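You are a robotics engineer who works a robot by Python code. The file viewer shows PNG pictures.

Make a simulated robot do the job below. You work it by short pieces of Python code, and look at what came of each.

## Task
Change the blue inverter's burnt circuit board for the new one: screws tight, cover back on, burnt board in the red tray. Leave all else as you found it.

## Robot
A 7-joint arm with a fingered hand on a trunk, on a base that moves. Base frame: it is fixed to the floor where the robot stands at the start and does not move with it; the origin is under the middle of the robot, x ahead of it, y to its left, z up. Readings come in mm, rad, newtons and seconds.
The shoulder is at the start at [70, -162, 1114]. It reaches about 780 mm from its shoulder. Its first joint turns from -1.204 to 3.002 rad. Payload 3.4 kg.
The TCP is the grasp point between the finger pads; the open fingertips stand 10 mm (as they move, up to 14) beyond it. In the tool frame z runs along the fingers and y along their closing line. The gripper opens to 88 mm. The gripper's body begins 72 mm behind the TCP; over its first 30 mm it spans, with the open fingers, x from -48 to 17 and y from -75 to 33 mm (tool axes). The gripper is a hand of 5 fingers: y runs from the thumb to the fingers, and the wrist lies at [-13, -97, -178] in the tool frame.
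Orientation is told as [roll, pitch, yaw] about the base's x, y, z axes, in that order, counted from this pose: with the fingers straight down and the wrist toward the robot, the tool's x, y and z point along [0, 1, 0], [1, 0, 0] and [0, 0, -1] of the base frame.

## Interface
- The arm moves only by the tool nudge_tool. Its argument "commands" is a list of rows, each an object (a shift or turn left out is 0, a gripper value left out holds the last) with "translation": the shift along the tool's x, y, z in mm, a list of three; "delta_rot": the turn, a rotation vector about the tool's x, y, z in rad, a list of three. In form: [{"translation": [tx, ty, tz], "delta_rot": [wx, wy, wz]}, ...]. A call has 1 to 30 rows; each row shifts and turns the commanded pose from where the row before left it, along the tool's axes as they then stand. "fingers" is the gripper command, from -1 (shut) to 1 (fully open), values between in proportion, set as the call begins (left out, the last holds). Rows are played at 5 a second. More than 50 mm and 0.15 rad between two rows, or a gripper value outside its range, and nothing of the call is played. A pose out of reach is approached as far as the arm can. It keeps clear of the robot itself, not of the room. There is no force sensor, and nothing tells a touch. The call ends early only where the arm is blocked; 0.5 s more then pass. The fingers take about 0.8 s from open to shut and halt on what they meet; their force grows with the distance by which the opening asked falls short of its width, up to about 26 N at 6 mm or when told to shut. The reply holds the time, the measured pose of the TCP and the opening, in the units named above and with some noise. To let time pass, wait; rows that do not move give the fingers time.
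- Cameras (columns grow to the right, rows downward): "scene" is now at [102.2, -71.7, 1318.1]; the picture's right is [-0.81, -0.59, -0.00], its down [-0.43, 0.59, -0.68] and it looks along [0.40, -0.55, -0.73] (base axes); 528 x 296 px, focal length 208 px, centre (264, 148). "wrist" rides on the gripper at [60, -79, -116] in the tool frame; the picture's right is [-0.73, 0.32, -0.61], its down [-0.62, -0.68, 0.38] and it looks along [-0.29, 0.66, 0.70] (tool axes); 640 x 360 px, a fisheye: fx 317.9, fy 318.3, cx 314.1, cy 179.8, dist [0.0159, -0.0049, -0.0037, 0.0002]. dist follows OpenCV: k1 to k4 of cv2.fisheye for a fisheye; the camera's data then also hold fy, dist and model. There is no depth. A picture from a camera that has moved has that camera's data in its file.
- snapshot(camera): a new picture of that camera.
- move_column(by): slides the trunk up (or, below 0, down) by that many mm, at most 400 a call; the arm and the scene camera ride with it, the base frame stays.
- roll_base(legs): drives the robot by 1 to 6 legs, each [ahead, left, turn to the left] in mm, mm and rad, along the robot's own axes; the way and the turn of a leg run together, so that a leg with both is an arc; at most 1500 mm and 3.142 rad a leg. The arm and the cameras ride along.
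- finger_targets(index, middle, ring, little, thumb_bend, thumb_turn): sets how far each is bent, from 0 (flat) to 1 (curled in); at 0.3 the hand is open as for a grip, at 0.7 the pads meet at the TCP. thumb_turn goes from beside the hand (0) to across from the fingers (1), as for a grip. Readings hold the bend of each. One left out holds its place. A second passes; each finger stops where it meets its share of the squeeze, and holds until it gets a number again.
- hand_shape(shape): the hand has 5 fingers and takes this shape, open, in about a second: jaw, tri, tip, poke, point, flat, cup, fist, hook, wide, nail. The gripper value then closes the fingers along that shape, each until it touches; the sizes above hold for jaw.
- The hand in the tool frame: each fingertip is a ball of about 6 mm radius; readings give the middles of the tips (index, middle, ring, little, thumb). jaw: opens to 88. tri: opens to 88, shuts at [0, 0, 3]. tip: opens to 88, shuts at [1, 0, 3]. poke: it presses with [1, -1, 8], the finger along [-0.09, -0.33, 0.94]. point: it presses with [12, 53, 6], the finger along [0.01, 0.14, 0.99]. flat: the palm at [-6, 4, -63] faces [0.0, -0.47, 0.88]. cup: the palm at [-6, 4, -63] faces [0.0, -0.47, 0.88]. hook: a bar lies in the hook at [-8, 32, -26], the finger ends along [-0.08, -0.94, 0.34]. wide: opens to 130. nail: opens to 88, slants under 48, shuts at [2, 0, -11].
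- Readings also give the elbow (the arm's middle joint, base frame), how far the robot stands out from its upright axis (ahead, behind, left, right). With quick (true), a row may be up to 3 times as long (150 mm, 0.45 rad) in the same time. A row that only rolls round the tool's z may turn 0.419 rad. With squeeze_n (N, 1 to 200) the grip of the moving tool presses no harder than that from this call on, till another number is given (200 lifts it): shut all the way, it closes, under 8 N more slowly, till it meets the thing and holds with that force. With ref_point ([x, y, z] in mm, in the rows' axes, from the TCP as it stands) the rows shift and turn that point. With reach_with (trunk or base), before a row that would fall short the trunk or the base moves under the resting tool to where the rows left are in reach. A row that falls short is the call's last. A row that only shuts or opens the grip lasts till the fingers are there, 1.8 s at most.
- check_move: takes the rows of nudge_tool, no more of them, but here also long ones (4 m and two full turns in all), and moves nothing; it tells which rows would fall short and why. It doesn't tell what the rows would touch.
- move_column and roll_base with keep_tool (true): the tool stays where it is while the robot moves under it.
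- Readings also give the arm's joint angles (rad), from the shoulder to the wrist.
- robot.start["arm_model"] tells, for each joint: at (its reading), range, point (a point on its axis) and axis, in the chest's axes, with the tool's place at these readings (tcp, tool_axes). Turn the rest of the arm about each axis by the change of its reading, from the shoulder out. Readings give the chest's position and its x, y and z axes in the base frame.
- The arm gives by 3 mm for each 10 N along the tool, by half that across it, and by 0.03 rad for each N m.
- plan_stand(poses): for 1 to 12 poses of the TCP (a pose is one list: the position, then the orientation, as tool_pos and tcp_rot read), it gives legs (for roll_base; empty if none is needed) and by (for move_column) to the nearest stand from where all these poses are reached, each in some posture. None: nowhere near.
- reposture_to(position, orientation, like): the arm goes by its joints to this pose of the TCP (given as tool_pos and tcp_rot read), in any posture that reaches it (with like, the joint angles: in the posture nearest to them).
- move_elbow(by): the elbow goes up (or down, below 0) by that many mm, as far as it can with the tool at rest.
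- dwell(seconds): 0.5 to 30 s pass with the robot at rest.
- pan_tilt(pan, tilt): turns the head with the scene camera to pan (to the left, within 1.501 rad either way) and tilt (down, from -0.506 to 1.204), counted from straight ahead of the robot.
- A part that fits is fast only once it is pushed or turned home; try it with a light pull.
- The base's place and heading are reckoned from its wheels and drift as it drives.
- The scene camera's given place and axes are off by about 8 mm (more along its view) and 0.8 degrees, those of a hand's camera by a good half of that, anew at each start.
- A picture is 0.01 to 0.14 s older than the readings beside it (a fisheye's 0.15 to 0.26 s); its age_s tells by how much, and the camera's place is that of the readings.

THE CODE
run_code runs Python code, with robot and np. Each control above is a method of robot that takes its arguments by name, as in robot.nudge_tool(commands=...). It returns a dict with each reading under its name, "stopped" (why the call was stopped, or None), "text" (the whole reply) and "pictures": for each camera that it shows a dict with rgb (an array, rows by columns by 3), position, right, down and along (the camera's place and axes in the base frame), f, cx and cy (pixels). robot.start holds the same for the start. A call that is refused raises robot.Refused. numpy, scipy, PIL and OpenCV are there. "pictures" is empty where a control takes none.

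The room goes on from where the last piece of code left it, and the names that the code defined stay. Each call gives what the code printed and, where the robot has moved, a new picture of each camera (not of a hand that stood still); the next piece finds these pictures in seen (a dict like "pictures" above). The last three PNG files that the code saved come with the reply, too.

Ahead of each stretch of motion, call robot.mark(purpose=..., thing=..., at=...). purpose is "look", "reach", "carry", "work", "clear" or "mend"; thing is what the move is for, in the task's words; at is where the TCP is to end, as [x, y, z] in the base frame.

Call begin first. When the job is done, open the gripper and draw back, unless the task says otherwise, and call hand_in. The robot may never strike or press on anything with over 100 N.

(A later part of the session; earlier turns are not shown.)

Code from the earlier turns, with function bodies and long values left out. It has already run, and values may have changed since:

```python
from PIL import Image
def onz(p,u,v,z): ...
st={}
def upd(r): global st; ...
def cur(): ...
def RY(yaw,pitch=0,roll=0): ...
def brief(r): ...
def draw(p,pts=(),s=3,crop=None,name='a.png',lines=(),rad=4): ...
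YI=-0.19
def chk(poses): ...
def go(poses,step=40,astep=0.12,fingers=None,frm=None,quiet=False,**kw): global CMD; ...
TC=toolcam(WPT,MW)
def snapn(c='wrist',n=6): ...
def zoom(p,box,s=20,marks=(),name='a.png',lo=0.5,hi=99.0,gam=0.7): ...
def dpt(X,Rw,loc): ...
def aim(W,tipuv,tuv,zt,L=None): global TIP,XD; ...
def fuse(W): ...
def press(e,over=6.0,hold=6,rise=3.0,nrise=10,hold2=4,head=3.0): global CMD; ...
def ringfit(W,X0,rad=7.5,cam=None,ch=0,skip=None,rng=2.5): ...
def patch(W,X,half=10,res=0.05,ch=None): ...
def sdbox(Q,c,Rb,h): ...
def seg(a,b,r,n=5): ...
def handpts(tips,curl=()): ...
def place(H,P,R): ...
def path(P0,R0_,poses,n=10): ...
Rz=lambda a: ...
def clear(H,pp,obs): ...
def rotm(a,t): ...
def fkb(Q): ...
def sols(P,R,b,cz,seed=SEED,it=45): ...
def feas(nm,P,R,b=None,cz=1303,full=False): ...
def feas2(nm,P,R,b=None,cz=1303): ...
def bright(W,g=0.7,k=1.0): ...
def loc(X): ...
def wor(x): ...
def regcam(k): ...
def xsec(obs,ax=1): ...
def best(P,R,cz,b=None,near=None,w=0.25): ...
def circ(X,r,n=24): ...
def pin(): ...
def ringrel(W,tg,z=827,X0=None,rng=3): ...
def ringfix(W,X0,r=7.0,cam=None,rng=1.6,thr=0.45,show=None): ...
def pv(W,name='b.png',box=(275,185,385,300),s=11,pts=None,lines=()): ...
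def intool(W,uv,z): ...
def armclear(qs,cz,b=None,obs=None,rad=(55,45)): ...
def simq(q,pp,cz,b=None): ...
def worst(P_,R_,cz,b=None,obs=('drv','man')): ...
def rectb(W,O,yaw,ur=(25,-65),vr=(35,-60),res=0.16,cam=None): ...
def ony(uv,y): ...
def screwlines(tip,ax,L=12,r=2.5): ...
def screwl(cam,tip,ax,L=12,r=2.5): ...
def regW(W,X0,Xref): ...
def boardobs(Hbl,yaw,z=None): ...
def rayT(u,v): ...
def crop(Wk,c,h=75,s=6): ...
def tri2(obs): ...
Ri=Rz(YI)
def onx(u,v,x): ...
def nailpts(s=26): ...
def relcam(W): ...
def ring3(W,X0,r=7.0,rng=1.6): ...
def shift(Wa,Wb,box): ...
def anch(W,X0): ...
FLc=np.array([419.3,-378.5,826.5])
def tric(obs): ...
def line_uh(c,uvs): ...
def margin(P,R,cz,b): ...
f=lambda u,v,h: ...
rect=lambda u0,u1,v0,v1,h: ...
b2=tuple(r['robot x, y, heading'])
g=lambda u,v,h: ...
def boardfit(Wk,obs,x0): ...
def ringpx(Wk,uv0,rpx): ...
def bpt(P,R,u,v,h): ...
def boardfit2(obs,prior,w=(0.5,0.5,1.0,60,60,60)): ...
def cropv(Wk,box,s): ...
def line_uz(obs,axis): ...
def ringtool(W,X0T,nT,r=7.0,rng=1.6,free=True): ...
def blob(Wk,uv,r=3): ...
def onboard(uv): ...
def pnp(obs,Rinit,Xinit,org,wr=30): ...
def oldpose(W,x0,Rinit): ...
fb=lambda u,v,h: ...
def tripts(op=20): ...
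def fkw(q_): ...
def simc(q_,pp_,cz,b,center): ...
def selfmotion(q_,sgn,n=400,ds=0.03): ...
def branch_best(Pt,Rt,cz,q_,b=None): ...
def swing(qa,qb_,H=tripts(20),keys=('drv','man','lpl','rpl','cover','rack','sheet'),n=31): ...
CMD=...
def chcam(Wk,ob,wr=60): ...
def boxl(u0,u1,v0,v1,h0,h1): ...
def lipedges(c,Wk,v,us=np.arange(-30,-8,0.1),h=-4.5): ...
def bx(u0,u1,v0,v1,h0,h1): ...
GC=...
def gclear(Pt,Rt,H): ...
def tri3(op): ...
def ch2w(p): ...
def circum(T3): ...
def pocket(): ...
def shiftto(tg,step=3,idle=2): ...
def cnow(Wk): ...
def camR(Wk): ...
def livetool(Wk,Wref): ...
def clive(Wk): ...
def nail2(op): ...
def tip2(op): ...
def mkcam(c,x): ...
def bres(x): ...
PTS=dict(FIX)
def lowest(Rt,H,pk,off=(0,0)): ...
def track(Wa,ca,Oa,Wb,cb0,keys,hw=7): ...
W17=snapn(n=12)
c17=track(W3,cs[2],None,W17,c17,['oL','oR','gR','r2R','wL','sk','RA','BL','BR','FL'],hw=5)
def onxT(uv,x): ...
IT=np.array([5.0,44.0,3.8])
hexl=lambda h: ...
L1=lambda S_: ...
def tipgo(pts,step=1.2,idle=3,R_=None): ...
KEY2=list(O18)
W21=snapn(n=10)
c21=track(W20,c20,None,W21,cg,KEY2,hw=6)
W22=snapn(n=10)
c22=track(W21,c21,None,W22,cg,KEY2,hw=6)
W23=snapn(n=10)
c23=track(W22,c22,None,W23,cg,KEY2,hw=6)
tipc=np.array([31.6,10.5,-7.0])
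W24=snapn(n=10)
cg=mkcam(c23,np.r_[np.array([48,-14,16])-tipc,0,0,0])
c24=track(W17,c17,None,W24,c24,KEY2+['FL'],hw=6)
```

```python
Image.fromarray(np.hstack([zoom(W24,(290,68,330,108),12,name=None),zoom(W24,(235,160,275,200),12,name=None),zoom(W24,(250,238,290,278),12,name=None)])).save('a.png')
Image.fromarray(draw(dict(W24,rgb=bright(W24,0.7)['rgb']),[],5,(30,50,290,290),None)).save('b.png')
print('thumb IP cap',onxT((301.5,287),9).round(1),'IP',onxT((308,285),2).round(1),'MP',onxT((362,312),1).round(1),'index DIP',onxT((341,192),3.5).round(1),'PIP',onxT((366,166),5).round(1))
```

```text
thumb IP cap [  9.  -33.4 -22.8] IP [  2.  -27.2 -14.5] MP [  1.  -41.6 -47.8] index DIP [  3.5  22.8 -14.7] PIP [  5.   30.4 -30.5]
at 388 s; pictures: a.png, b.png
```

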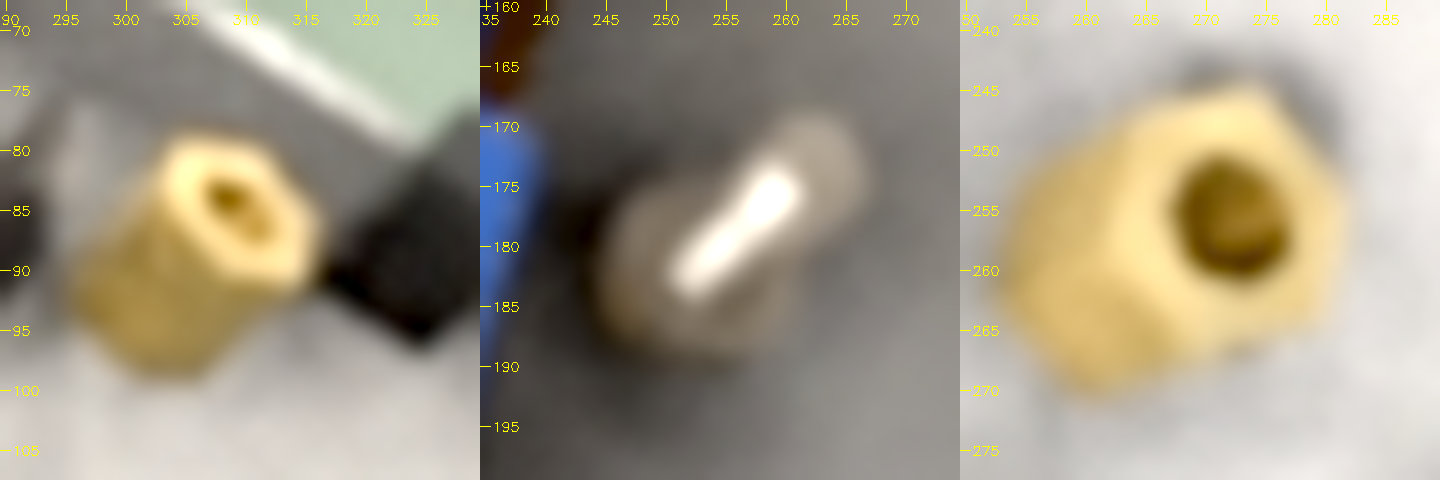

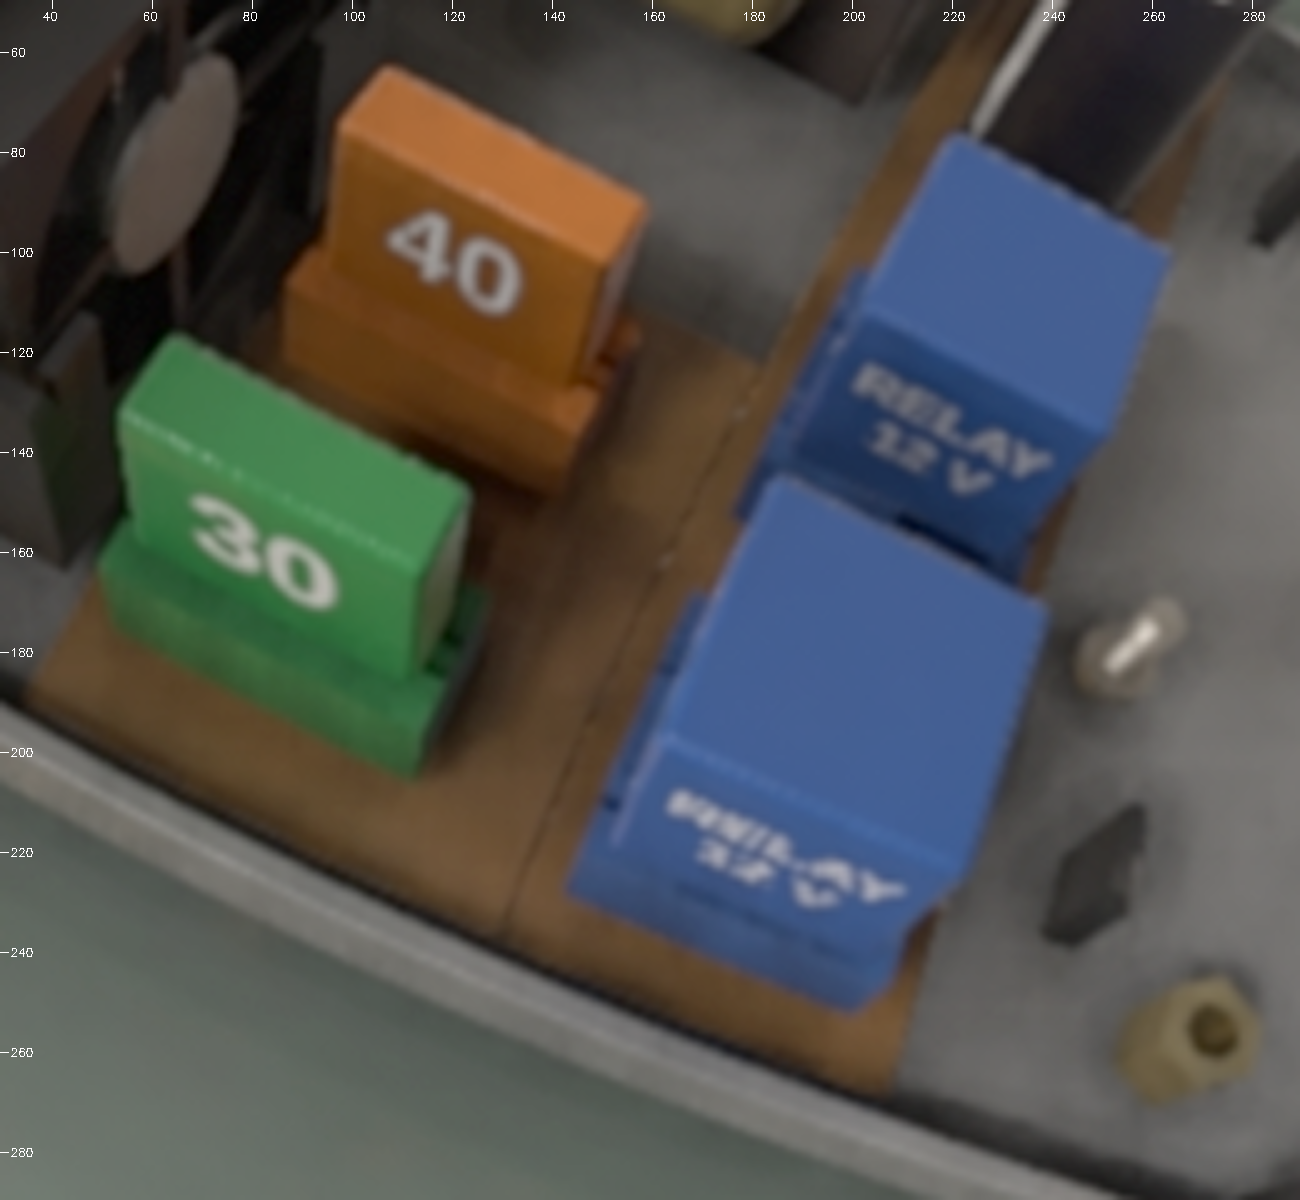

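```python
O24={'oL':(106.6,61.6),'oR':(160.2,91),'gR':(124.6,147.6),'r2L':(219.6,74.6),'r2R':(264.2,100),'r2N':(251.4,136.6),'r1L':(184.4,143.6),'RA':(239.4,170.2),'RB':(222.2,225.6),'sk':(142.4,227.2),'BL':(309.6,85.0),'FL':(271.9,255.8),'wR':(207,268.4),'wL':(34.6,189)}
c24=chcam(W24,[(PTS[k],uv) for k,uv in O24.items()],wr=100)
print('tip',onz(c24,262.5,173.5,2.1).round(1),'head',onz(c24,252.6,181.6,-10.3).round(1),tric([(c24,(262.5,173.5)),(c23,(329.3,148.5))]))
GC['guide']=bx(6,18,13.3,16.5,-13,4); GC['wood']=bx(-16,150,28.5,70,-14,-10.7); GC['relay2']=bx(37,63,36.5,62,0,29); GC['sock2']=bx(35,65,34,65,-9,1); GC['relay']=bx(-8,18,36.5,62,0,29)
print(PTS['r2N'].round(1),PTS['r2R'].round(1))
def nail3(op):
    e=(op-8.6)/2
    return np.array(seg((3.1,10.6+e,-10),(3.5,22.8+e,-17),6,8)+seg((3.5,22.8+e,-17),(5,30.4+e,-32),7,6)+seg((5,30.4+e,-32),(8,22,-62),8,6)+seg((1.9,-10.8-e,-10.9),(2,-29-e,-16),7,10)+seg((2,-29-e,-16),(1,-42,-48),8.5,10)+seg((1,-42,-48),(0,-30,-80),14,6))
S2=np.array([41.3,17.6,0]); PK=np.array([2.5,0.3,-11.2])
for psi in (-0.2,-0.3,-0.4,-0.5,-0.6):
    for pt,rl in ((0.05,0),(0.05,0.15),(0.2,0.15),(0.2,0.3)):
        Rt=RY(psi,pt,rl); d=gclear(S2+[0,0,-4]-Rt@PK,Rt,nail3(10)); print(psi,pt,rl,{k:float(round(v,1)) for k,v in d.items() if v<6})
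```

```text
tool in chassis [ 4.2 -8.5 21.5] by reading [  2.8 -10.3  19.6] rot [-0.011 -0.001 -0.003] [-0.   0.3 -0.8 -1.7 -0.9 -0.7 -0.1  0.9 -0.5  0.5  0.3  0.3  1.   0.5  0.4  0.6  0.1 -0.7  0.2 -0.  -0.   0.1 -0.  -0.7 -0.1  0.9  0.3 -0.1 -1.1 -0.1 -0.3]
tip [40.7 17.4  2.1] head [ 41.2  17.7 -10.3] (array([41.612, 16.917,  0.753]), [[-0.0, -0.0], [0.0, 0.0]])
[38.5 36.  27.8] [62.4 36.8 29.1]
-0.2 0.05 0 {'guide': -2.0, 'sock': 2.6, 'relay': -0.3, 'wood': 4.5}
-0.2 0.05 0.15 {'guide': -2.8, 'sock': 3.2, 'relay': 4.5, 'wood': 4.4}
-0.2 0.2 0.15 {'guide': -2.4, 'sock': 4.7, 'relay': 5.9, 'wood': 5.6}
-0.2 0.2 0.3 {'guide': -3.1, 'sock': 5.2, 'wood': 5.5}
-0.3 0.05 0 {'guide': 0.4, 'sock': -0.3, 'relay': -3.8, 'wood': 3.6}
-0.3 0.05 0.15 {'guide': 0.0, 'sock': 0.3, 'relay': 0.6, 'wood': 3.5}
-0.3 0.2 0.15 {'guide': 0.0, 'sock': 2.2, 'relay': 3.1, 'wood': 4.8}
-0.3 0.2 0.3 {'guide': -0.4, 'sock': 2.6, 'relay': 3.8, 'wood': 4.7}
-0.4 0.05 0 {'guide': 2.6, 'sock': -3.1, 'relay': -6.6, 'wood': 2.8}
-0.4 0.05 0.15 {'guide': 2.2, 'sock': -2.4, 'relay': -3.1, 'wood': 2.7}
-0.4 0.2 0.15 {'guide': 2.2, 'sock': -0.0, 'relay': 0.4, 'wood': 4.1}
-0.4 0.2 0.3 {'guide': 1.8, 'sock': 0.3, 'relay': 1.0, 'wood': 4.0}
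-0.5 0.05 0 {'guide': 4.6, 'sock': -5.6, 'relay': -8.1, 'wood': 2.0, 'sock2': 5.0}
-0.5 0.05 0.15 {'guide': 4.3, 'sock': -5.1, 'relay': -6.3, 'wood': 2.0, 'sock2': 5.0}
-0.5 0.2 0.15 {'guide': 4.3, 'sock': -1.8, 'relay': -2.2, 'wood': 3.4, 'sock2': 5.0}
-0.5 0.2 0.3 {'guide': 3.9, 'sock': -1.6, 'relay': -1.6, 'wood': 3.3, 'sock2': 5.0}
-0.6 0.05 0 {'sock': -7.2, 'relay': -9.9, 'wood': 1.4, 'sock2': 3.6}
-0.6 0.05 0.15 {'sock': -7.2, 'relay': -8.5, 'wood': 1.3, 'sock2': 3.6}
-0.6 0.2 0.15 {'sock': -2.8, 'relay': -4.7, 'wood': 2.9, 'sock2': 3.6}
-0.6 0.2 0.3 {'guide': 6.0, 'sock': -2.9, 'relay': -4.1, 'wood': 2.8, 'sock2': 3.7}
at 388 s; pictures: none, as the robot has not moved
```

```python
tipc=c24['tool'][0]+c24['tool'][1]@IT; print(tipc)
tw=CMD[0]+CMD[1]@IT   # commanded fingertip, world
RK2=RY(YI-0.17,0.08,0.10)
def tipw(p): return tw+Ri@(np.array(p,float)-tipc)
S2=np.array([41.0,17.4,0])
ps=[(tipw([36,19,14])-RK2@IT,RK2,10),(tipw([32.6,25.8,8])-RK2@IT,RK2,5),(tipw([32.6,25.8,-5.0])-RK2@IT,RK2,3.5)]
chk([p[:2] for p in ps]+[(tipw([52,6,-6])-RK2@IT,RK2)])
r=go(ps+[ps[-1]]*3,astep=0.04)
W25=snapn(n=10); Rc=Ri.T@RK2
cg=mkcam(dict(c24,tool=(np.array([32.6,25.8,-5.0])-Rc@IT,Rc)),np.zeros(6)); c25=track(W22,c22,None,W25,cg,KEY2,hw=5); print((c25['tool'][0]+c25['tool'][1]@IT).round(1),st['fingertips'][0])
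draw(c25,[c25['tool'][0]+c25['tool'][1]@IT],6,(220,80,400,240),'a.png',L1(S2)+boxl(-8,18,36.5,62,-2,28.8))
```

```text
[ 48.129 -14.376  17.532]
every row is in reach
fingertips at the last pose, as now bent (base frame): [[468.0, -384.0, 821.0], [422.0, -385.0, 866.0], [415.0, -397.0, 873.0], [409.0, -407.0, 877.0], [426.0, -372.0, 863.0]]
stop None t 390.6 pos [411.2, -348.9, 829.2] rot [0.104, 0.083, -0.358] w 44.5 q [-0.099, 1.176, -1.646, 0.707, 1.332, 0.71, 0.997] elb [336.5, -201.7, 1231.9]
6 points, residual 0.7 [-1.669  1.459  1.553 -0.012  0.004 -0.02 ]
[30.9 26.3 -3.6] [5.2, 42.7, 4.5]
at 391 s; pictures: scene, wrist, a.png
```

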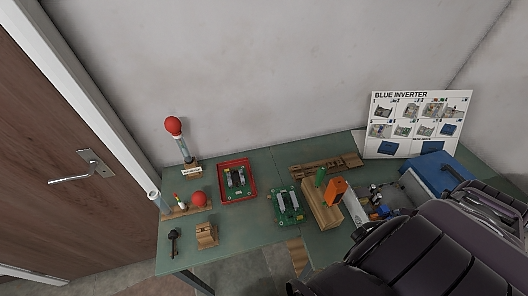

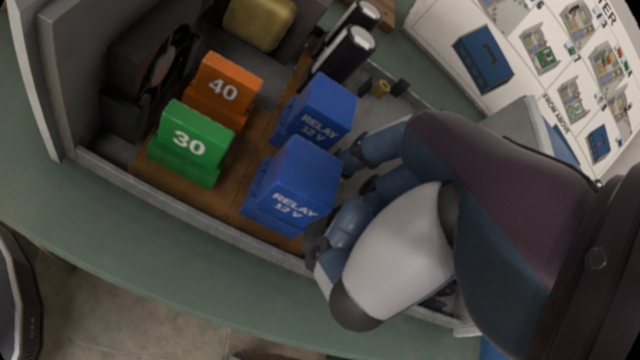

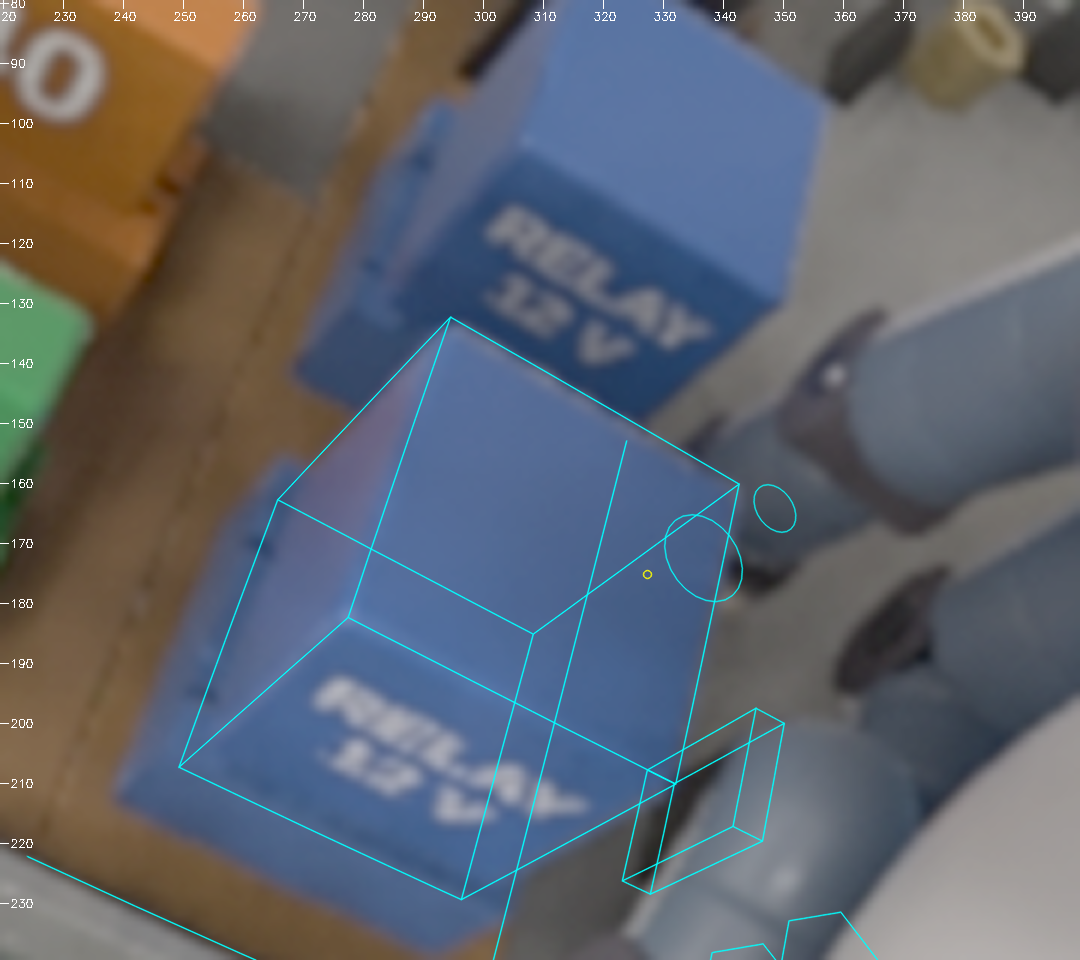

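```python
CM0=CMD[0].copy(); tipc=np.array([31.8,26.0,-4.4])
tipgo([(34.2,23.7,-6.0),(50,8.8,-6.0,1.7),(48.5,10,-2,3),(48,8,8,6),(58,-14,18,10)],step=1.3,idle=3)
W26=snapn(n=10)
draw(dict(W26,rgb=bright(W26,0.7)['rgb']),[],4,(20,30,380,300),'a.png')
```

```text
!! None ['out of reach, approached as far as the arm can: row 23 (row 23: the arm is stretched; short by 8.0 mm and 0.0 rad)']
at 396 s; pictures: scene, wrist, a.png
```

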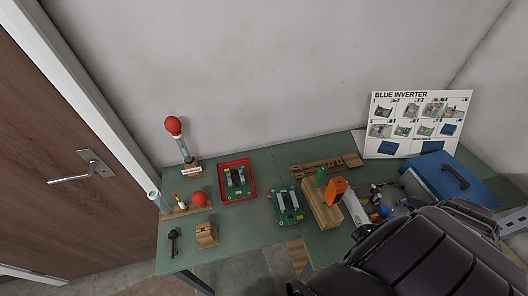

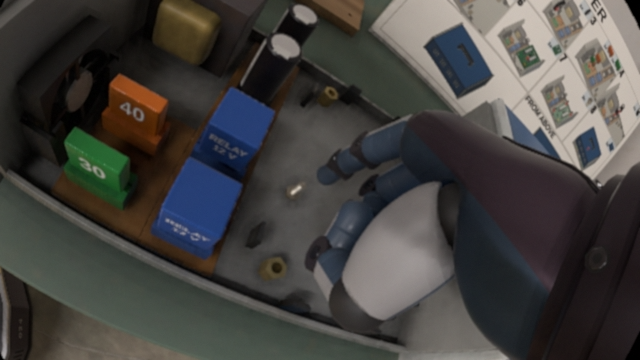

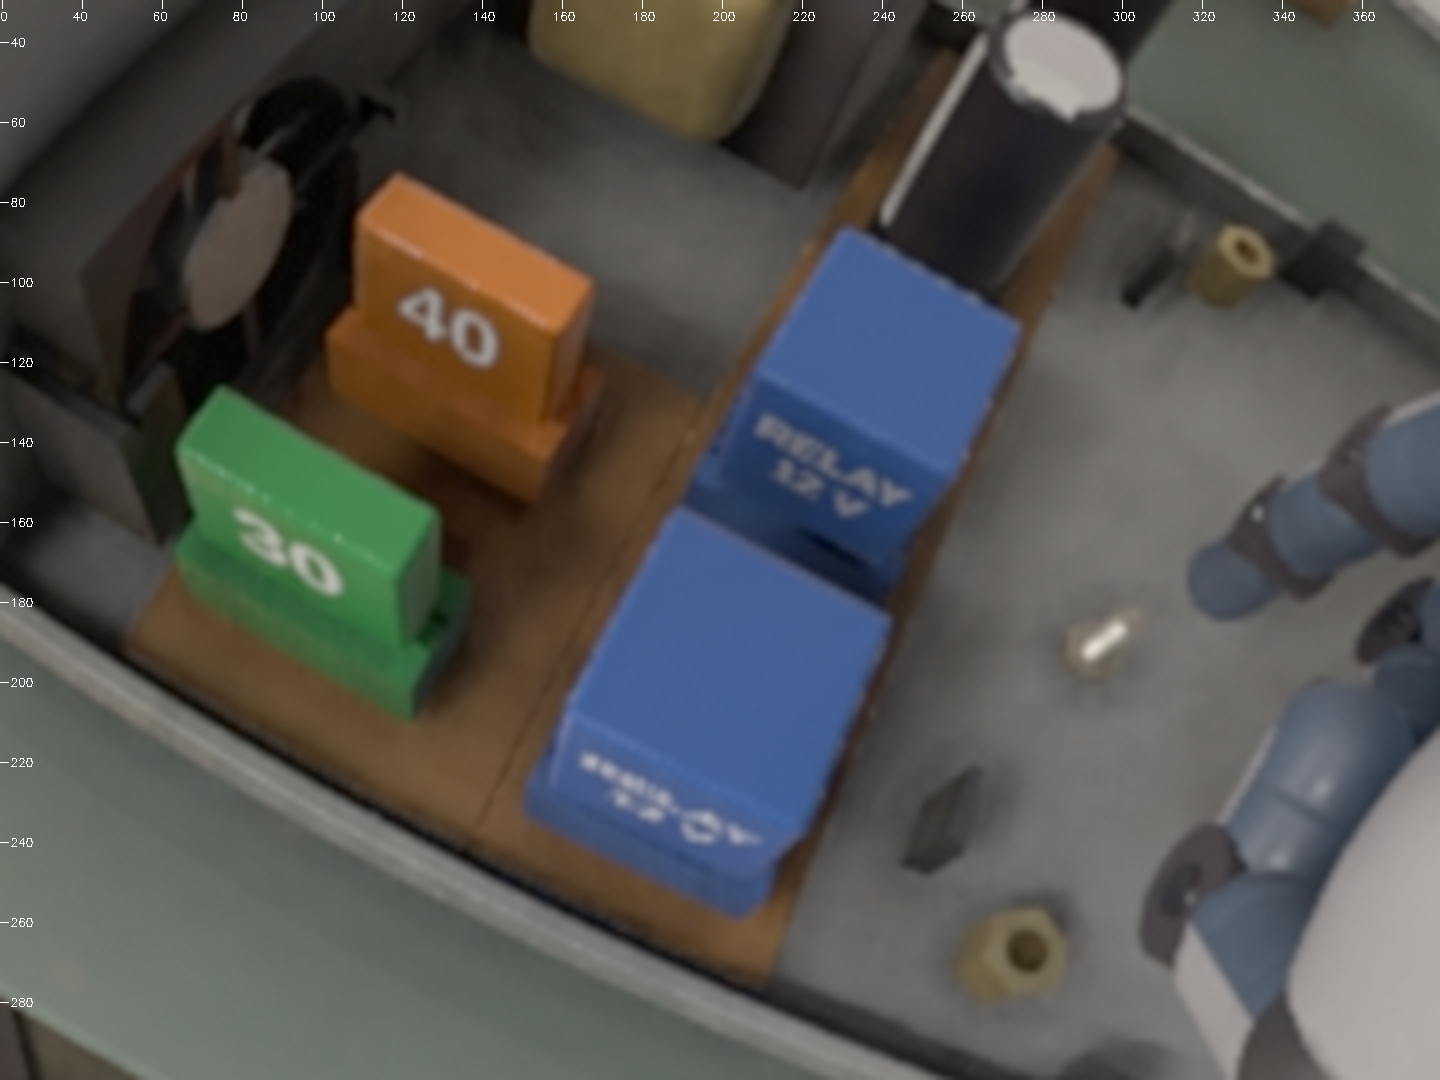

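```python
brief(st); W26=snapn(n=12)
px=lambda x,y:(20+x/4-0.375,30+y/4-0.375)
O26={'oL':px(397,171),'oR':px(596,284),'gR':px(441,510),'r2L':px(846,225),'r2R':px(1023,323),'r2N':px(955,471),'r1L':px(678,504),'RA':px(893,620),'RB':px(805,833),'sk':px(523,808),'BL':px(1247,250),'FL':px(1027,950),'wR':px(769,985),'wL':px(124,647)}
c26=chcam(W26,[(PTS[k],uv) for k,uv in O26.items()],wr=100)
zoom(W26,(275,170,315,210),20,name='a.png')
print('tip',onz(c26,301.3,184.3,2.1).round(1),'head',onz(c26,293.0,191.8,-10.3).round(1))
S2=onz(c26,293.0,191.8,-10.3)*[1,1,0]; qn=np.array(st['joint angles'])
for psi in (-0.3,-0.5,-0.7,-0.85,-1.0):
    for pt,rl in ((0.05,0),(0.15,0),(0.15,0.15)):
        Rt=RY(psi,pt,rl); d=gclear(S2+[0,0,-4]-Rt@PK,Rt,nail3(11)); m_,qe,_=branch_best(ch2w(S2+[0,0,-4]-Rt@PK),Ri@Rt,1375,qn)
        print(psi,pt,rl,{k:float(round(v,1)) for k,v in d.items() if v<6},m_,qe.round(2))
```

```text
stop None t 395.9 pos [427.3, -389.2, 847.0] rot [0.104, 0.083, -0.358] w 44.5 q [-0.073, 1.019, -1.822, 0.208, 1.166, 0.855, 1.445] elb [325.9, -177.2, 1191.5]
tool in chassis [10.9 -5.1 21.1] by reading [ 9.9 -9.  20.5] rot [-0.008 -0.002 -0.001] [-0.6 -0.1  0.1 -0.9 -0.  -0.  -0.9 -0.3 -0.6  0.8  0.7  1.5  0.8  0.1  0.4 -1.  -0.4 -0.1  0.4  0.5  0.1  0.3  0.6 -0.7 -0.6  0.4  0.  -0.4 -0.8 -0.2 -0.1]
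tip [48.9  2.   2.1] head [ 49.4   1.2 -10.3]
-0.3 0.05 0 {'guide': -4.4} 0.19 [ 0.12  0.93 -2.37  0.23  1.71  0.64  1.37]
-0.3 0.15 0 {'guide': -3.4} 0.2 [ 0.15  0.96 -2.27  0.23  1.39  0.6   1.55]
-0.3 0.15 0.15 {'guide': -3.0} 0.21 [ 0.16  0.96 -2.3   0.25  1.47  0.69  1.55]
-0.5 0.05 0 {'guide': -4.5, 'relay': 4.2} 0.06 [-0.01  0.87 -0.86  0.09  0.11  0.47  1.76]
-0.5 0.15 0 {'guide': -3.1} 0.07 [ 0.05  0.9  -1.4   0.1   0.39  0.51  1.97]
-0.5 0.15 0.15 {'guide': -3.4} 0.21 [ 0.14  0.96 -2.32  0.24  1.52  0.64  1.74]
-0.7 0.05 0 {'guide': 0.0, 'relay': -2.1} 0.49 [ 0.23  1.05 -2.05  0.53  1.8   0.33  1.19]
-0.7 0.15 0 {'guide': 0.7, 'relay': 2.5} 0.3 [ 0.23  0.98 -2.25  0.34  1.32  0.37  1.87]
-0.7 0.15 0.15 {'guide': 0.1, 'relay': 5.4} 0.21 [ 0.15  0.95 -2.31  0.25  1.49  0.54  1.93]
-0.85 0.05 0 {'guide': 4.5, 'sock': 4.8, 'relay': -4.9, 'wood': 5.4, 'relay2': 3.5, 'sock2': 3.6} 0.59 [ 0.25  1.09 -1.96  0.63  2.12  0.23  0.9 ]
-0.85 0.15 0 {'guide': 4.8, 'relay': 0.6, 'relay2': 4.4, 'sock2': 4.5} 0.45 [ 0.28  1.04 -2.11  0.49  1.3   0.23  1.84]
-0.85 0.15 0.15 {'guide': 4.1, 'relay': 1.6, 'sock2': 5.1} 0.33 [ 0.21  0.99 -2.23  0.37  1.45  0.43  1.95]
-1.0 0.05 0 {'sock': 5.6, 'relay': -3.6, 'wood': 4.7, 'relay2': -1.6, 'sock2': -0.4} 0.33 [ 0.4   1.07 -2.24  0.68  2.53  0.21  0.77]
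-1.0 0.15 0 {'relay': 1.3, 'relay2': 0.1, 'sock2': 1.0} 0.52 [ 0.19  1.09 -1.73  0.56  0.52  0.06  2.46]
-1.0 0.15 0.15 {'relay': -0.3, 'relay2': 3.6, 'sock2': 1.4} 0.41 [ 0.23  1.02 -2.15  0.44  1.46  0.31  1.97]
at 396 s; pictures: a.png
```

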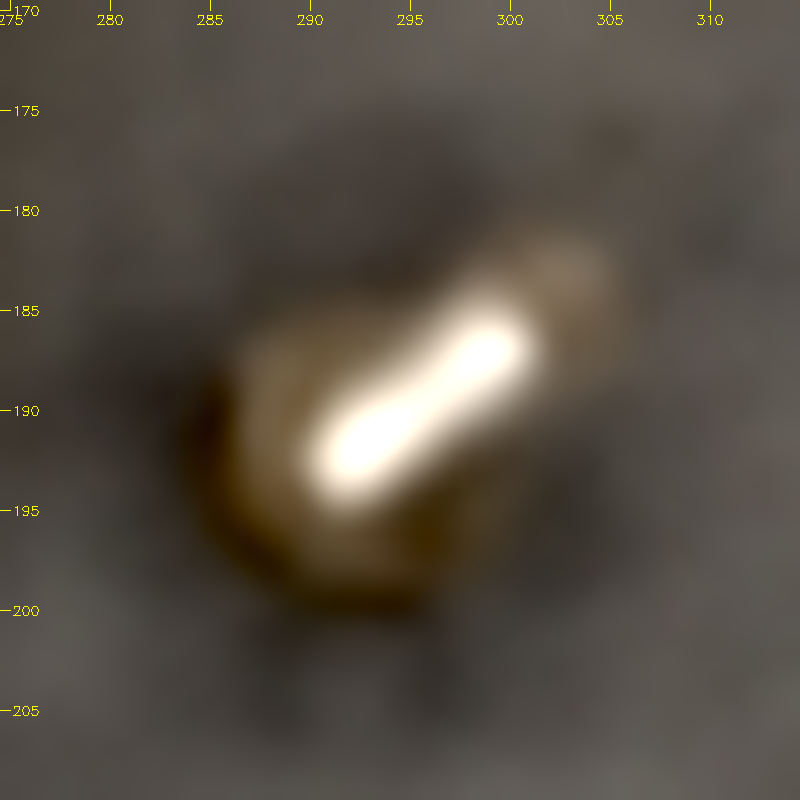

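```python
for cz in (1330,1300,1270):
  for psi,pt,rl in ((0.0,0.05,0),(-0.08,0.1,0)):
    Rt=RY(psi,pt,rl); d=gclear(S2+[0,0,-4]-Rt@PK,Rt,nail3(12)); m_,qe,_=branch_best(ch2w(S2+[0,0,-4]-Rt@PK),Ri@Rt,cz,qn)
    print(cz,psi,pt,rl,{k:float(round(v,1)) for k,v in d.items() if v<8},m_,qe.round(2))
for cz in (1300,1340,1375,1420):
    for nm,Pt,Rt in (('topple',(640,105,795),RY(0.1,0.03,-0.1)),('insert',(590,20,822),RY(0.4,0.12,-0.8)),('insert2',(590,20,822),RY(0.1,0.05,-0.8)),('board',(649,-39,842),RY(-1.775,0,0.4)),('nest',(478,-430,856),RY(-1.76,0,0.4))):
        m=margin(np.array(Pt,float),Rt,cz,b2); print(cz,nm,None if m is None else (round(m[0],2),m[1].round(2)))
```

```text
1330 0.0 0.05 0 {'guide': 4.1, 'post': 5.2} 0.22 [ 0.11  1.03 -2.34  0.25  1.55  0.89  1.25]
1330 -0.08 0.1 0 {'guide': 1.7, 'post': 6.4} 0.24 [ 0.15  1.05 -2.31  0.27  1.44  0.8   1.35]
1300 0.0 0.05 0 {'guide': 4.1, 'post': 5.2} 0.58 [ 0.17  1.26 -1.97  0.61  1.24  0.77  1.06]
1300 -0.08 0.1 0 {'guide': 1.7, 'post': 6.4} 0.66 [ 0.19  1.3  -1.89  0.7   1.15  0.65  1.13]
1270 0.0 0.05 0 {'guide': 4.1, 'post': 5.2} 0.79 [-0.35  1.4  -1.12  0.83  0.9   0.62  1.07]
1270 -0.08 0.1 0 {'guide': 1.7, 'post': 6.4} 0.85 [-0.08  1.44 -1.46  0.89  1.    0.56  1.1 ]
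1300 topple (np.float64(0.41), array([-0.17,  0.01,  0.03,  1.8 , -0.09, -1.01,  0.01]))
1300 insert (np.float64(0.51), array([-0.42,  0.11, -0.08,  1.94, -0.63, -0.88, -0.18]))
1300 insert2 (np.float64(0.39), array([-0.34, -0.  , -0.09,  1.87, -0.88, -1.03,  0.1 ]))
1300 board (np.float64(0.14), array([ 0.03, -0.25,  0.43,  1.76, -0.87, -1.27,  1.65]))
1300 nest (np.float64(0.38), array([-0.77,  0.87,  0.51,  1.22,  0.36, -0.66,  1.94]))
1340 topple (np.float64(0.53), array([-0.14,  0.19, -0.17,  1.63, -0.11, -0.88,  0.31]))
1340 insert (np.float64(0.57), array([-0.38,  0.2 , -0.19,  1.77, -0.73, -0.85,  0.06]))
1340 insert2 (np.float64(0.42), array([-0.31,  0.02, -0.11,  1.69, -0.95, -0.96,  0.26]))
1340 board (np.float64(0.19), array([ 0.02, -0.21,  0.41,  1.61, -0.87, -1.2 ,  1.79]))
1340 nest (np.float64(0.64), array([-0.51,  0.72,  0.6 ,  1.04,  0.28, -0.61,  1.63]))
1375 topple (np.float64(0.65), array([-0.09,  0.25, -0.29,  1.46, -0.15, -0.76,  0.47]))
1375 insert (np.float64(0.62), array([-0.33,  0.22, -0.24,  1.6 , -0.82, -0.79,  0.23]))
1375 insert2 (np.float64(0.47), array([-0.26,  0.08, -0.19,  1.52, -0.99, -0.95,  0.45]))
1375 board (np.float64(0.25), array([ 0.01, -0.13,  0.34,  1.45, -0.86, -1.16,  1.95]))
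1375 nest (np.float64(0.78), array([-0.36,  0.7 ,  0.56,  0.81,  0.24, -0.47,  1.56]))
1420 topple (np.float64(0.77), array([ 0.1 ,  0.42, -0.75,  1.2 , -0.25, -0.65,  1.02]))
1420 insert (np.float64(0.63), array([-0.24,  0.22, -0.32,  1.35, -0.96, -0.72,  0.48]))
1420 insert2 (np.float64(0.5), array([-0.18,  0.1 , -0.25,  1.25, -1.09, -0.89,  0.68]))
1420 board (np.float64(0.34), array([ 0.05, -0.07,  0.29,  1.21, -0.88, -1.07,  2.14]))
1420 nest None
at 396 s; pictures: none, as the robot has not moved
```

```python
offc=c26['tool'][0]-Ri.T@(W26['tcp'][0]-FLc); print(offc); offc=np.array([1.4,2.8,0.8])
RP=RY(YI+0.02,0.05,0); RPc=Ri.T@RP
robot.mark(purpose='mend',thing='fallen screw',at=ch2w(S2+[0,0,-4]-RPc@PK).round().tolist())
r=upd(robot.move_column(by=-90,keep_tool=True)); brief(r); print(st['chest position'])
upd(robot.hand_shape(shape='nail')); CMD=cur()
Pt=ch2w(S2+[0,0,14]-RPc@PK); Pm=ch2w(S2+[-15,-3,30]-RPc@PK)
chk([(Pm,RP),(Pt,RP),(Pt-[0,0,20],RP)])
r=go([(Pm,RP,7),(Pt,RP,6),(Pt,RP),(Pt,RP),(Pt,RP)],astep=0.06,fingers=-1+2*11.5/88)
W27=snapn(n=12); print(st['fingertips'],st['width']); pv(W27,'a.png',box=(260,185,370,295),s=10)
```

```text
[0.99  3.933 0.579]
stop None t 398.8 pos [427.1, -388.3, 848.8] rot [0.102, 0.08, -0.36] w 44.5 q [-0.031, 1.541, -1.7, 1.047, 1.286, 0.721, 1.026] elb [350.0, -231.6, 1248.8]
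[218.6, 218.7, 1283.8]
every row is in reach
fingertips at the last pose, as now bent (base frame): [[513.0, -399.0, 803.0], [463.0, -398.0, 847.0], [458.0, -411.0, 855.0], [455.0, -420.0, 860.0], [418.0, -383.0, 808.0]]
stop None t 402.1 pos [466.4, -389.9, 827.2] rot [-0.001, 0.052, -0.172] w 10.4 q [0.047, 1.452, -1.639, 0.909, 1.119, 0.654, 0.944] elb [358.9, -225.8, 1223.1]
[[2.0, 12.6, -9.9], [-7.8, -2.8, -40.3], [-20.9, -5.9, -46.7], [-29.6, -7.2, -52.3], [2.3, -13.2, -10.7]] 10.4
at 402 s; pictures: scene, wrist, a.png
```

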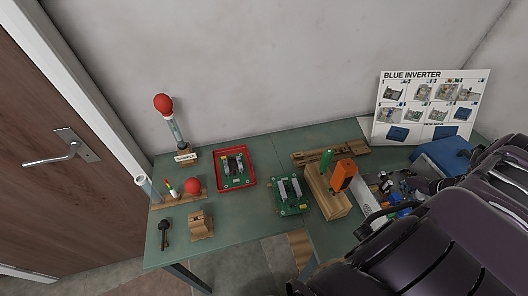

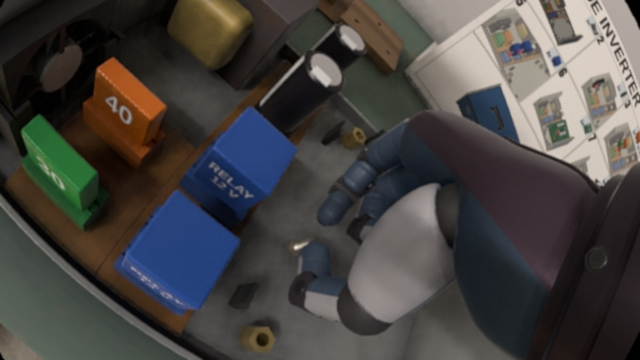

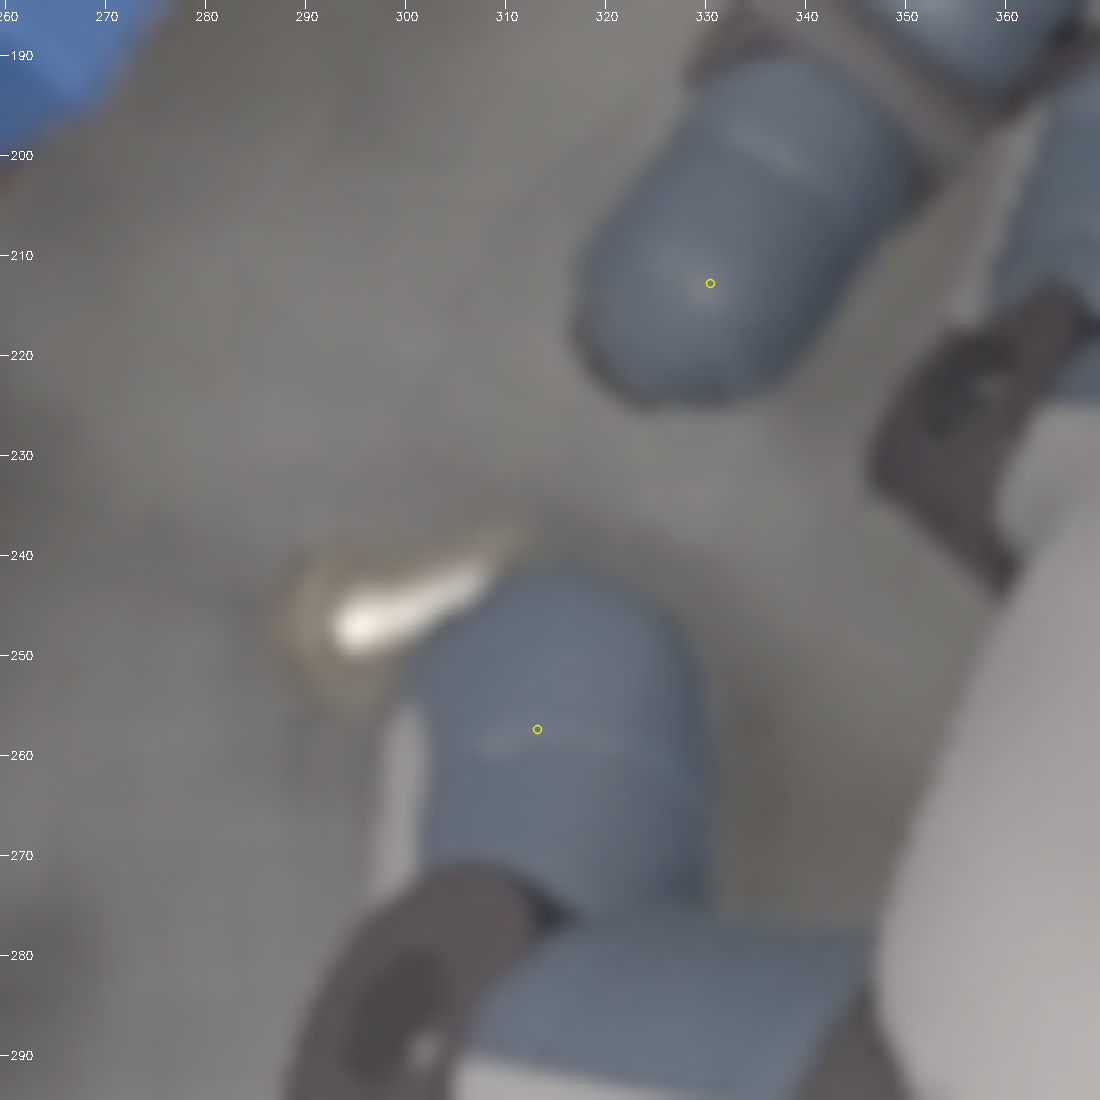

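```python
draw(dict(W27,rgb=bright(W27,0.7)['rgb']),[],4,(0,45,400,360),'a.png')
zoom(W27,(280,228,325,263),20,name='b.png')
```

```text
at 402 s; pictures: a.png, b.png
```

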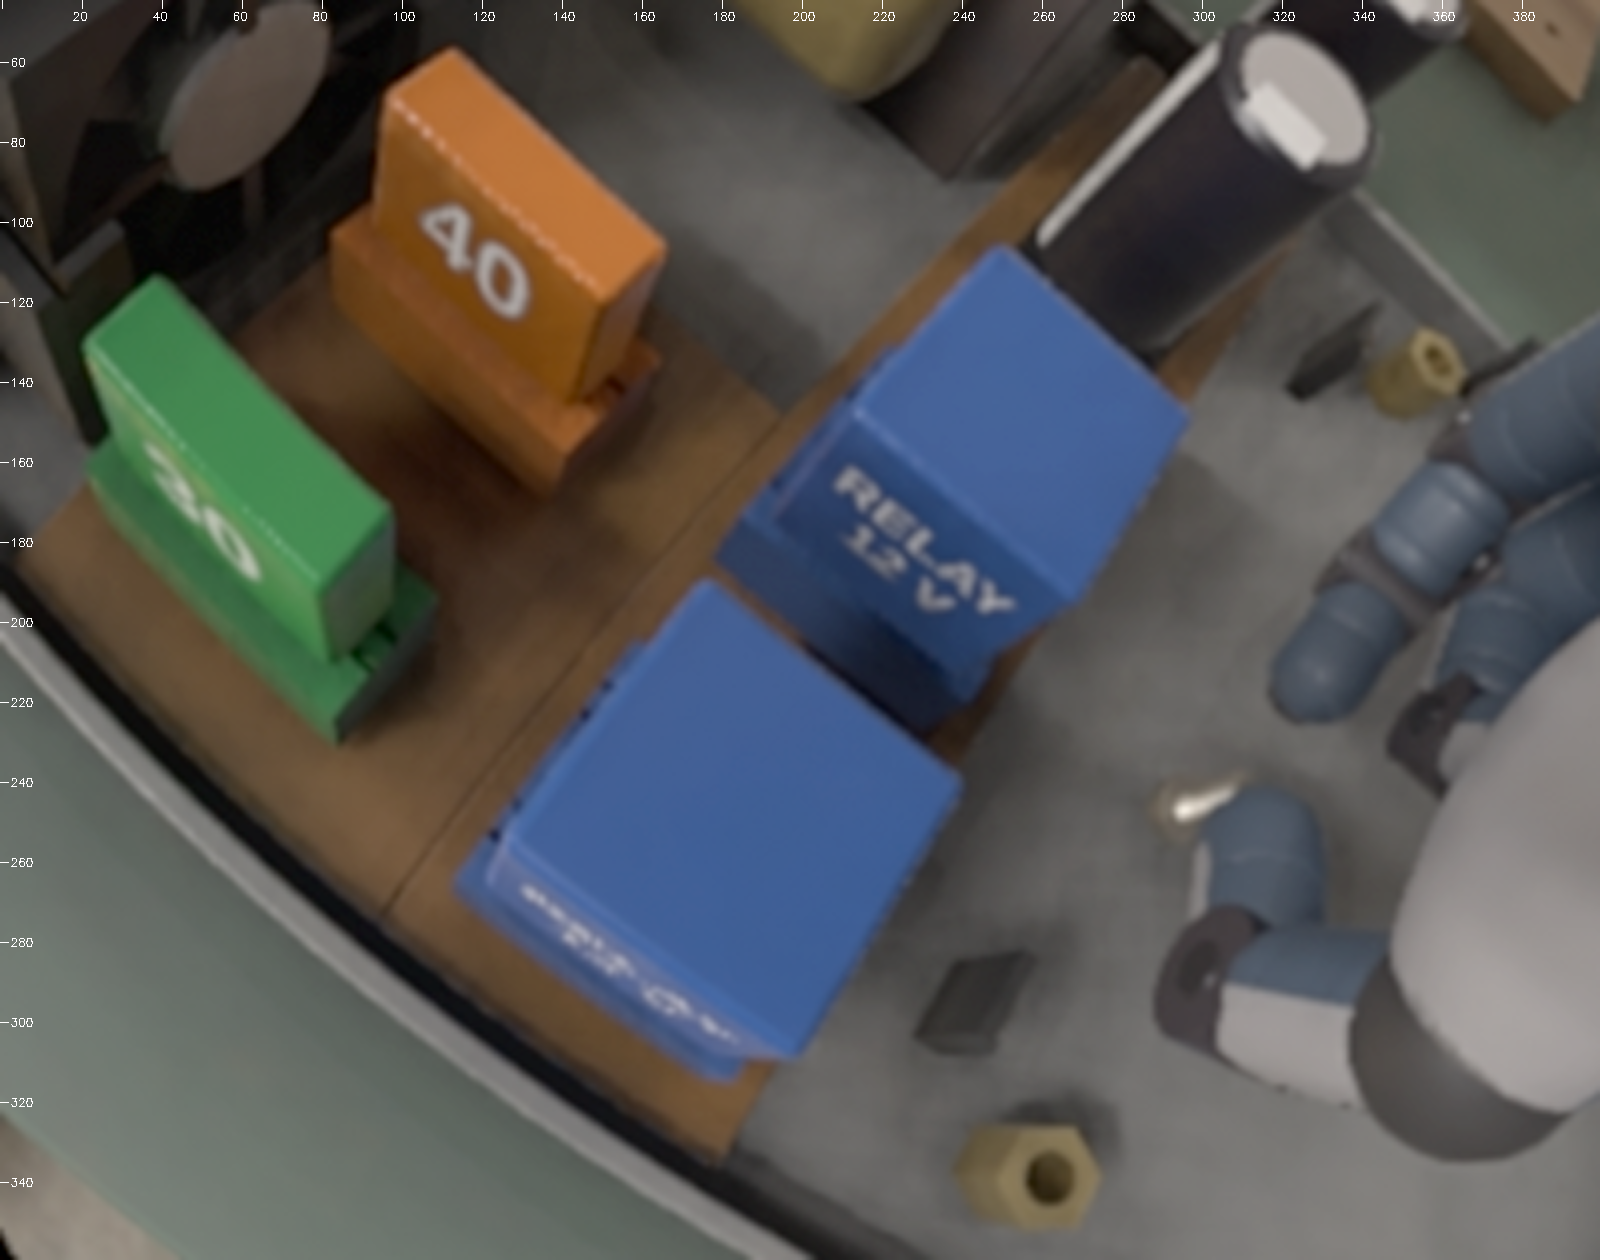

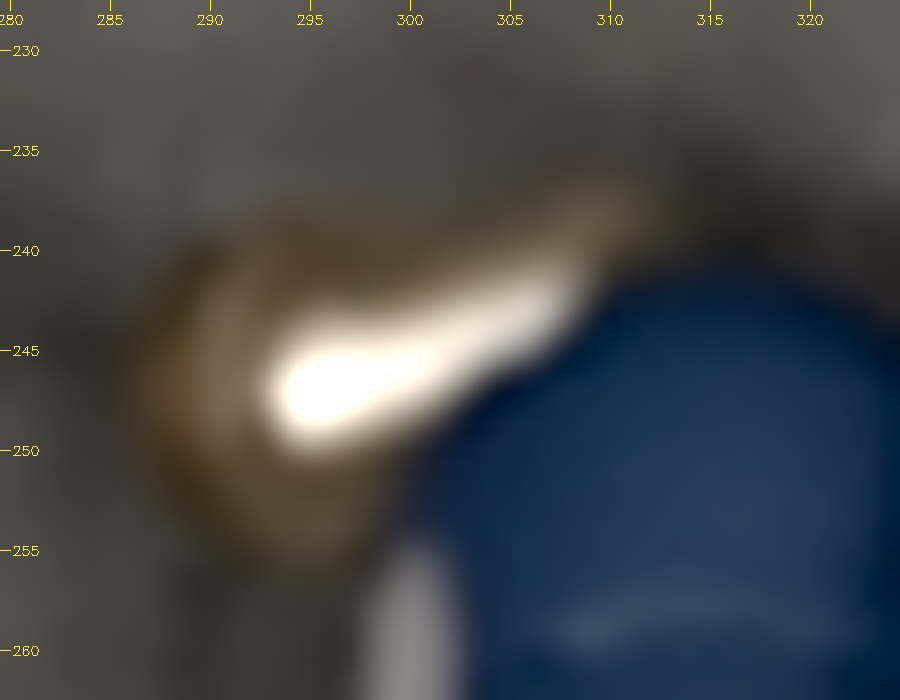

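```python
px=lambda x,y:(0+x/4-0.375,45+y/4-0.375)
O27={'oL':px(452,43),'oR':px(670,247),'gR':px(393,509),'r2L':px(1001,242),'r2R':px(1193,417),'r2N':px(1076,600),'r1L':px(706,574),'RA':px(965,783),'RB':px(799,1061),'sk':px(450,885),'BL':px(1437,359),'FL':px(1050,1178),'wR':px(720,1163),'wL':px(13,561)}
c27=chcam(W27,[(PTS[k],uv) for k,uv in O27.items()],wr=100)
print('head',onz(c27,295.7,246.7,-10.1).round(1),'tip',onz(c27,309.8,241.0,2.1).round(1))
print(tric([(c27,(295.7,246.7)),(c26,(293.2,191.6))]))
Ti=TC['position']+rayT(328.7,213.5)[1]*np.linalg.norm(np.array([2.7,12,-10])-TC['position']); Tt=TC['position']+rayT(315.0,255.7)[1]*np.linalg.norm(np.array([2.2,-12.6,-10.8])-TC['position']); print(Ti,Tt)
pn=c27['tool'][0]+c27['tool'][1]@PK; print(PK,pn.round(1))
```

```text
tool in chassis [50.4  0.1  1.4] by reading [48.4 -2.3  0.7] rot [-0.005 -0.002  0.   ] [-0.9 -0.2 -0.6 -0.8  0.2  0.4 -1.1 -0.4 -0.3  0.3  1.1  0.7  1.6  0.2  0.5 -0.5 -0.9 -0.3  0.7  1.1  0.2  0.8 -0.2 -0.7 -0.7  0.2  0.3 -0.5 -0.5 -0.2  0. ]
head [ 49.1   1.4 -10.1] tip [49.5  1.7  2.1]
(array([ 49.291,   1.28 , -10.108]), [[0.2, -0.1], [-0.2, 0.1]])
[ 2.726 11.706 -9.736] [  2.053 -12.24  -11.108]
[  2.5   0.3 -11.2] [51.3  2.6 12.6]
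at 402 s; pictures: none, as the robot has not moved
```

```python
S2=np.array([49.3,1.35,0]); d=S2+[0,0,-3.3]-pn; Pn=CMD[0]+Ri@d; Pm=CMD[0]+Ri@(d*[1,1,0.3])
r=go([(Pm,RP,3),(Pn,RP,2.5),(Pn,RP),(Pn,RP),(Pn,RP)],quiet=True,squeeze_n=3)
W28=snapn(n=12); print(st['fingertips'],st['width'])
KEY3=[k for k in O27]
c28=track(W27,c27,None,W28,mkcam(c27,np.r_[d,0,0,0]),KEY3,hw=6); pn=c28['tool'][0]+c28['tool'][1]@PK; print(pn.round(2))
Image.fromarray(np.hstack([draw(c28,[c28['tool'][0]+c28['tool'][1]@T_ for T_ in (Ti,Tt,PK)],14,(295,200,360,265),None,L1(S2)[:2]),zoom(W28,(295,200,360,265),14,name=None)])).save('a.png')
```

```text
[[2.0, 12.6, -9.9], [-7.8, -2.8, -40.3], [-20.9, -5.9, -46.7], [-29.6, -7.2, -52.3], [2.3, -13.2, -10.7]] 10.4
12 points, residual 0.2 [-1.308 -1.107  0.916  0.001  0.    -0.   ]
[48.    0.23 -2.38]
at 404 s; pictures: scene, wrist, a.png
```

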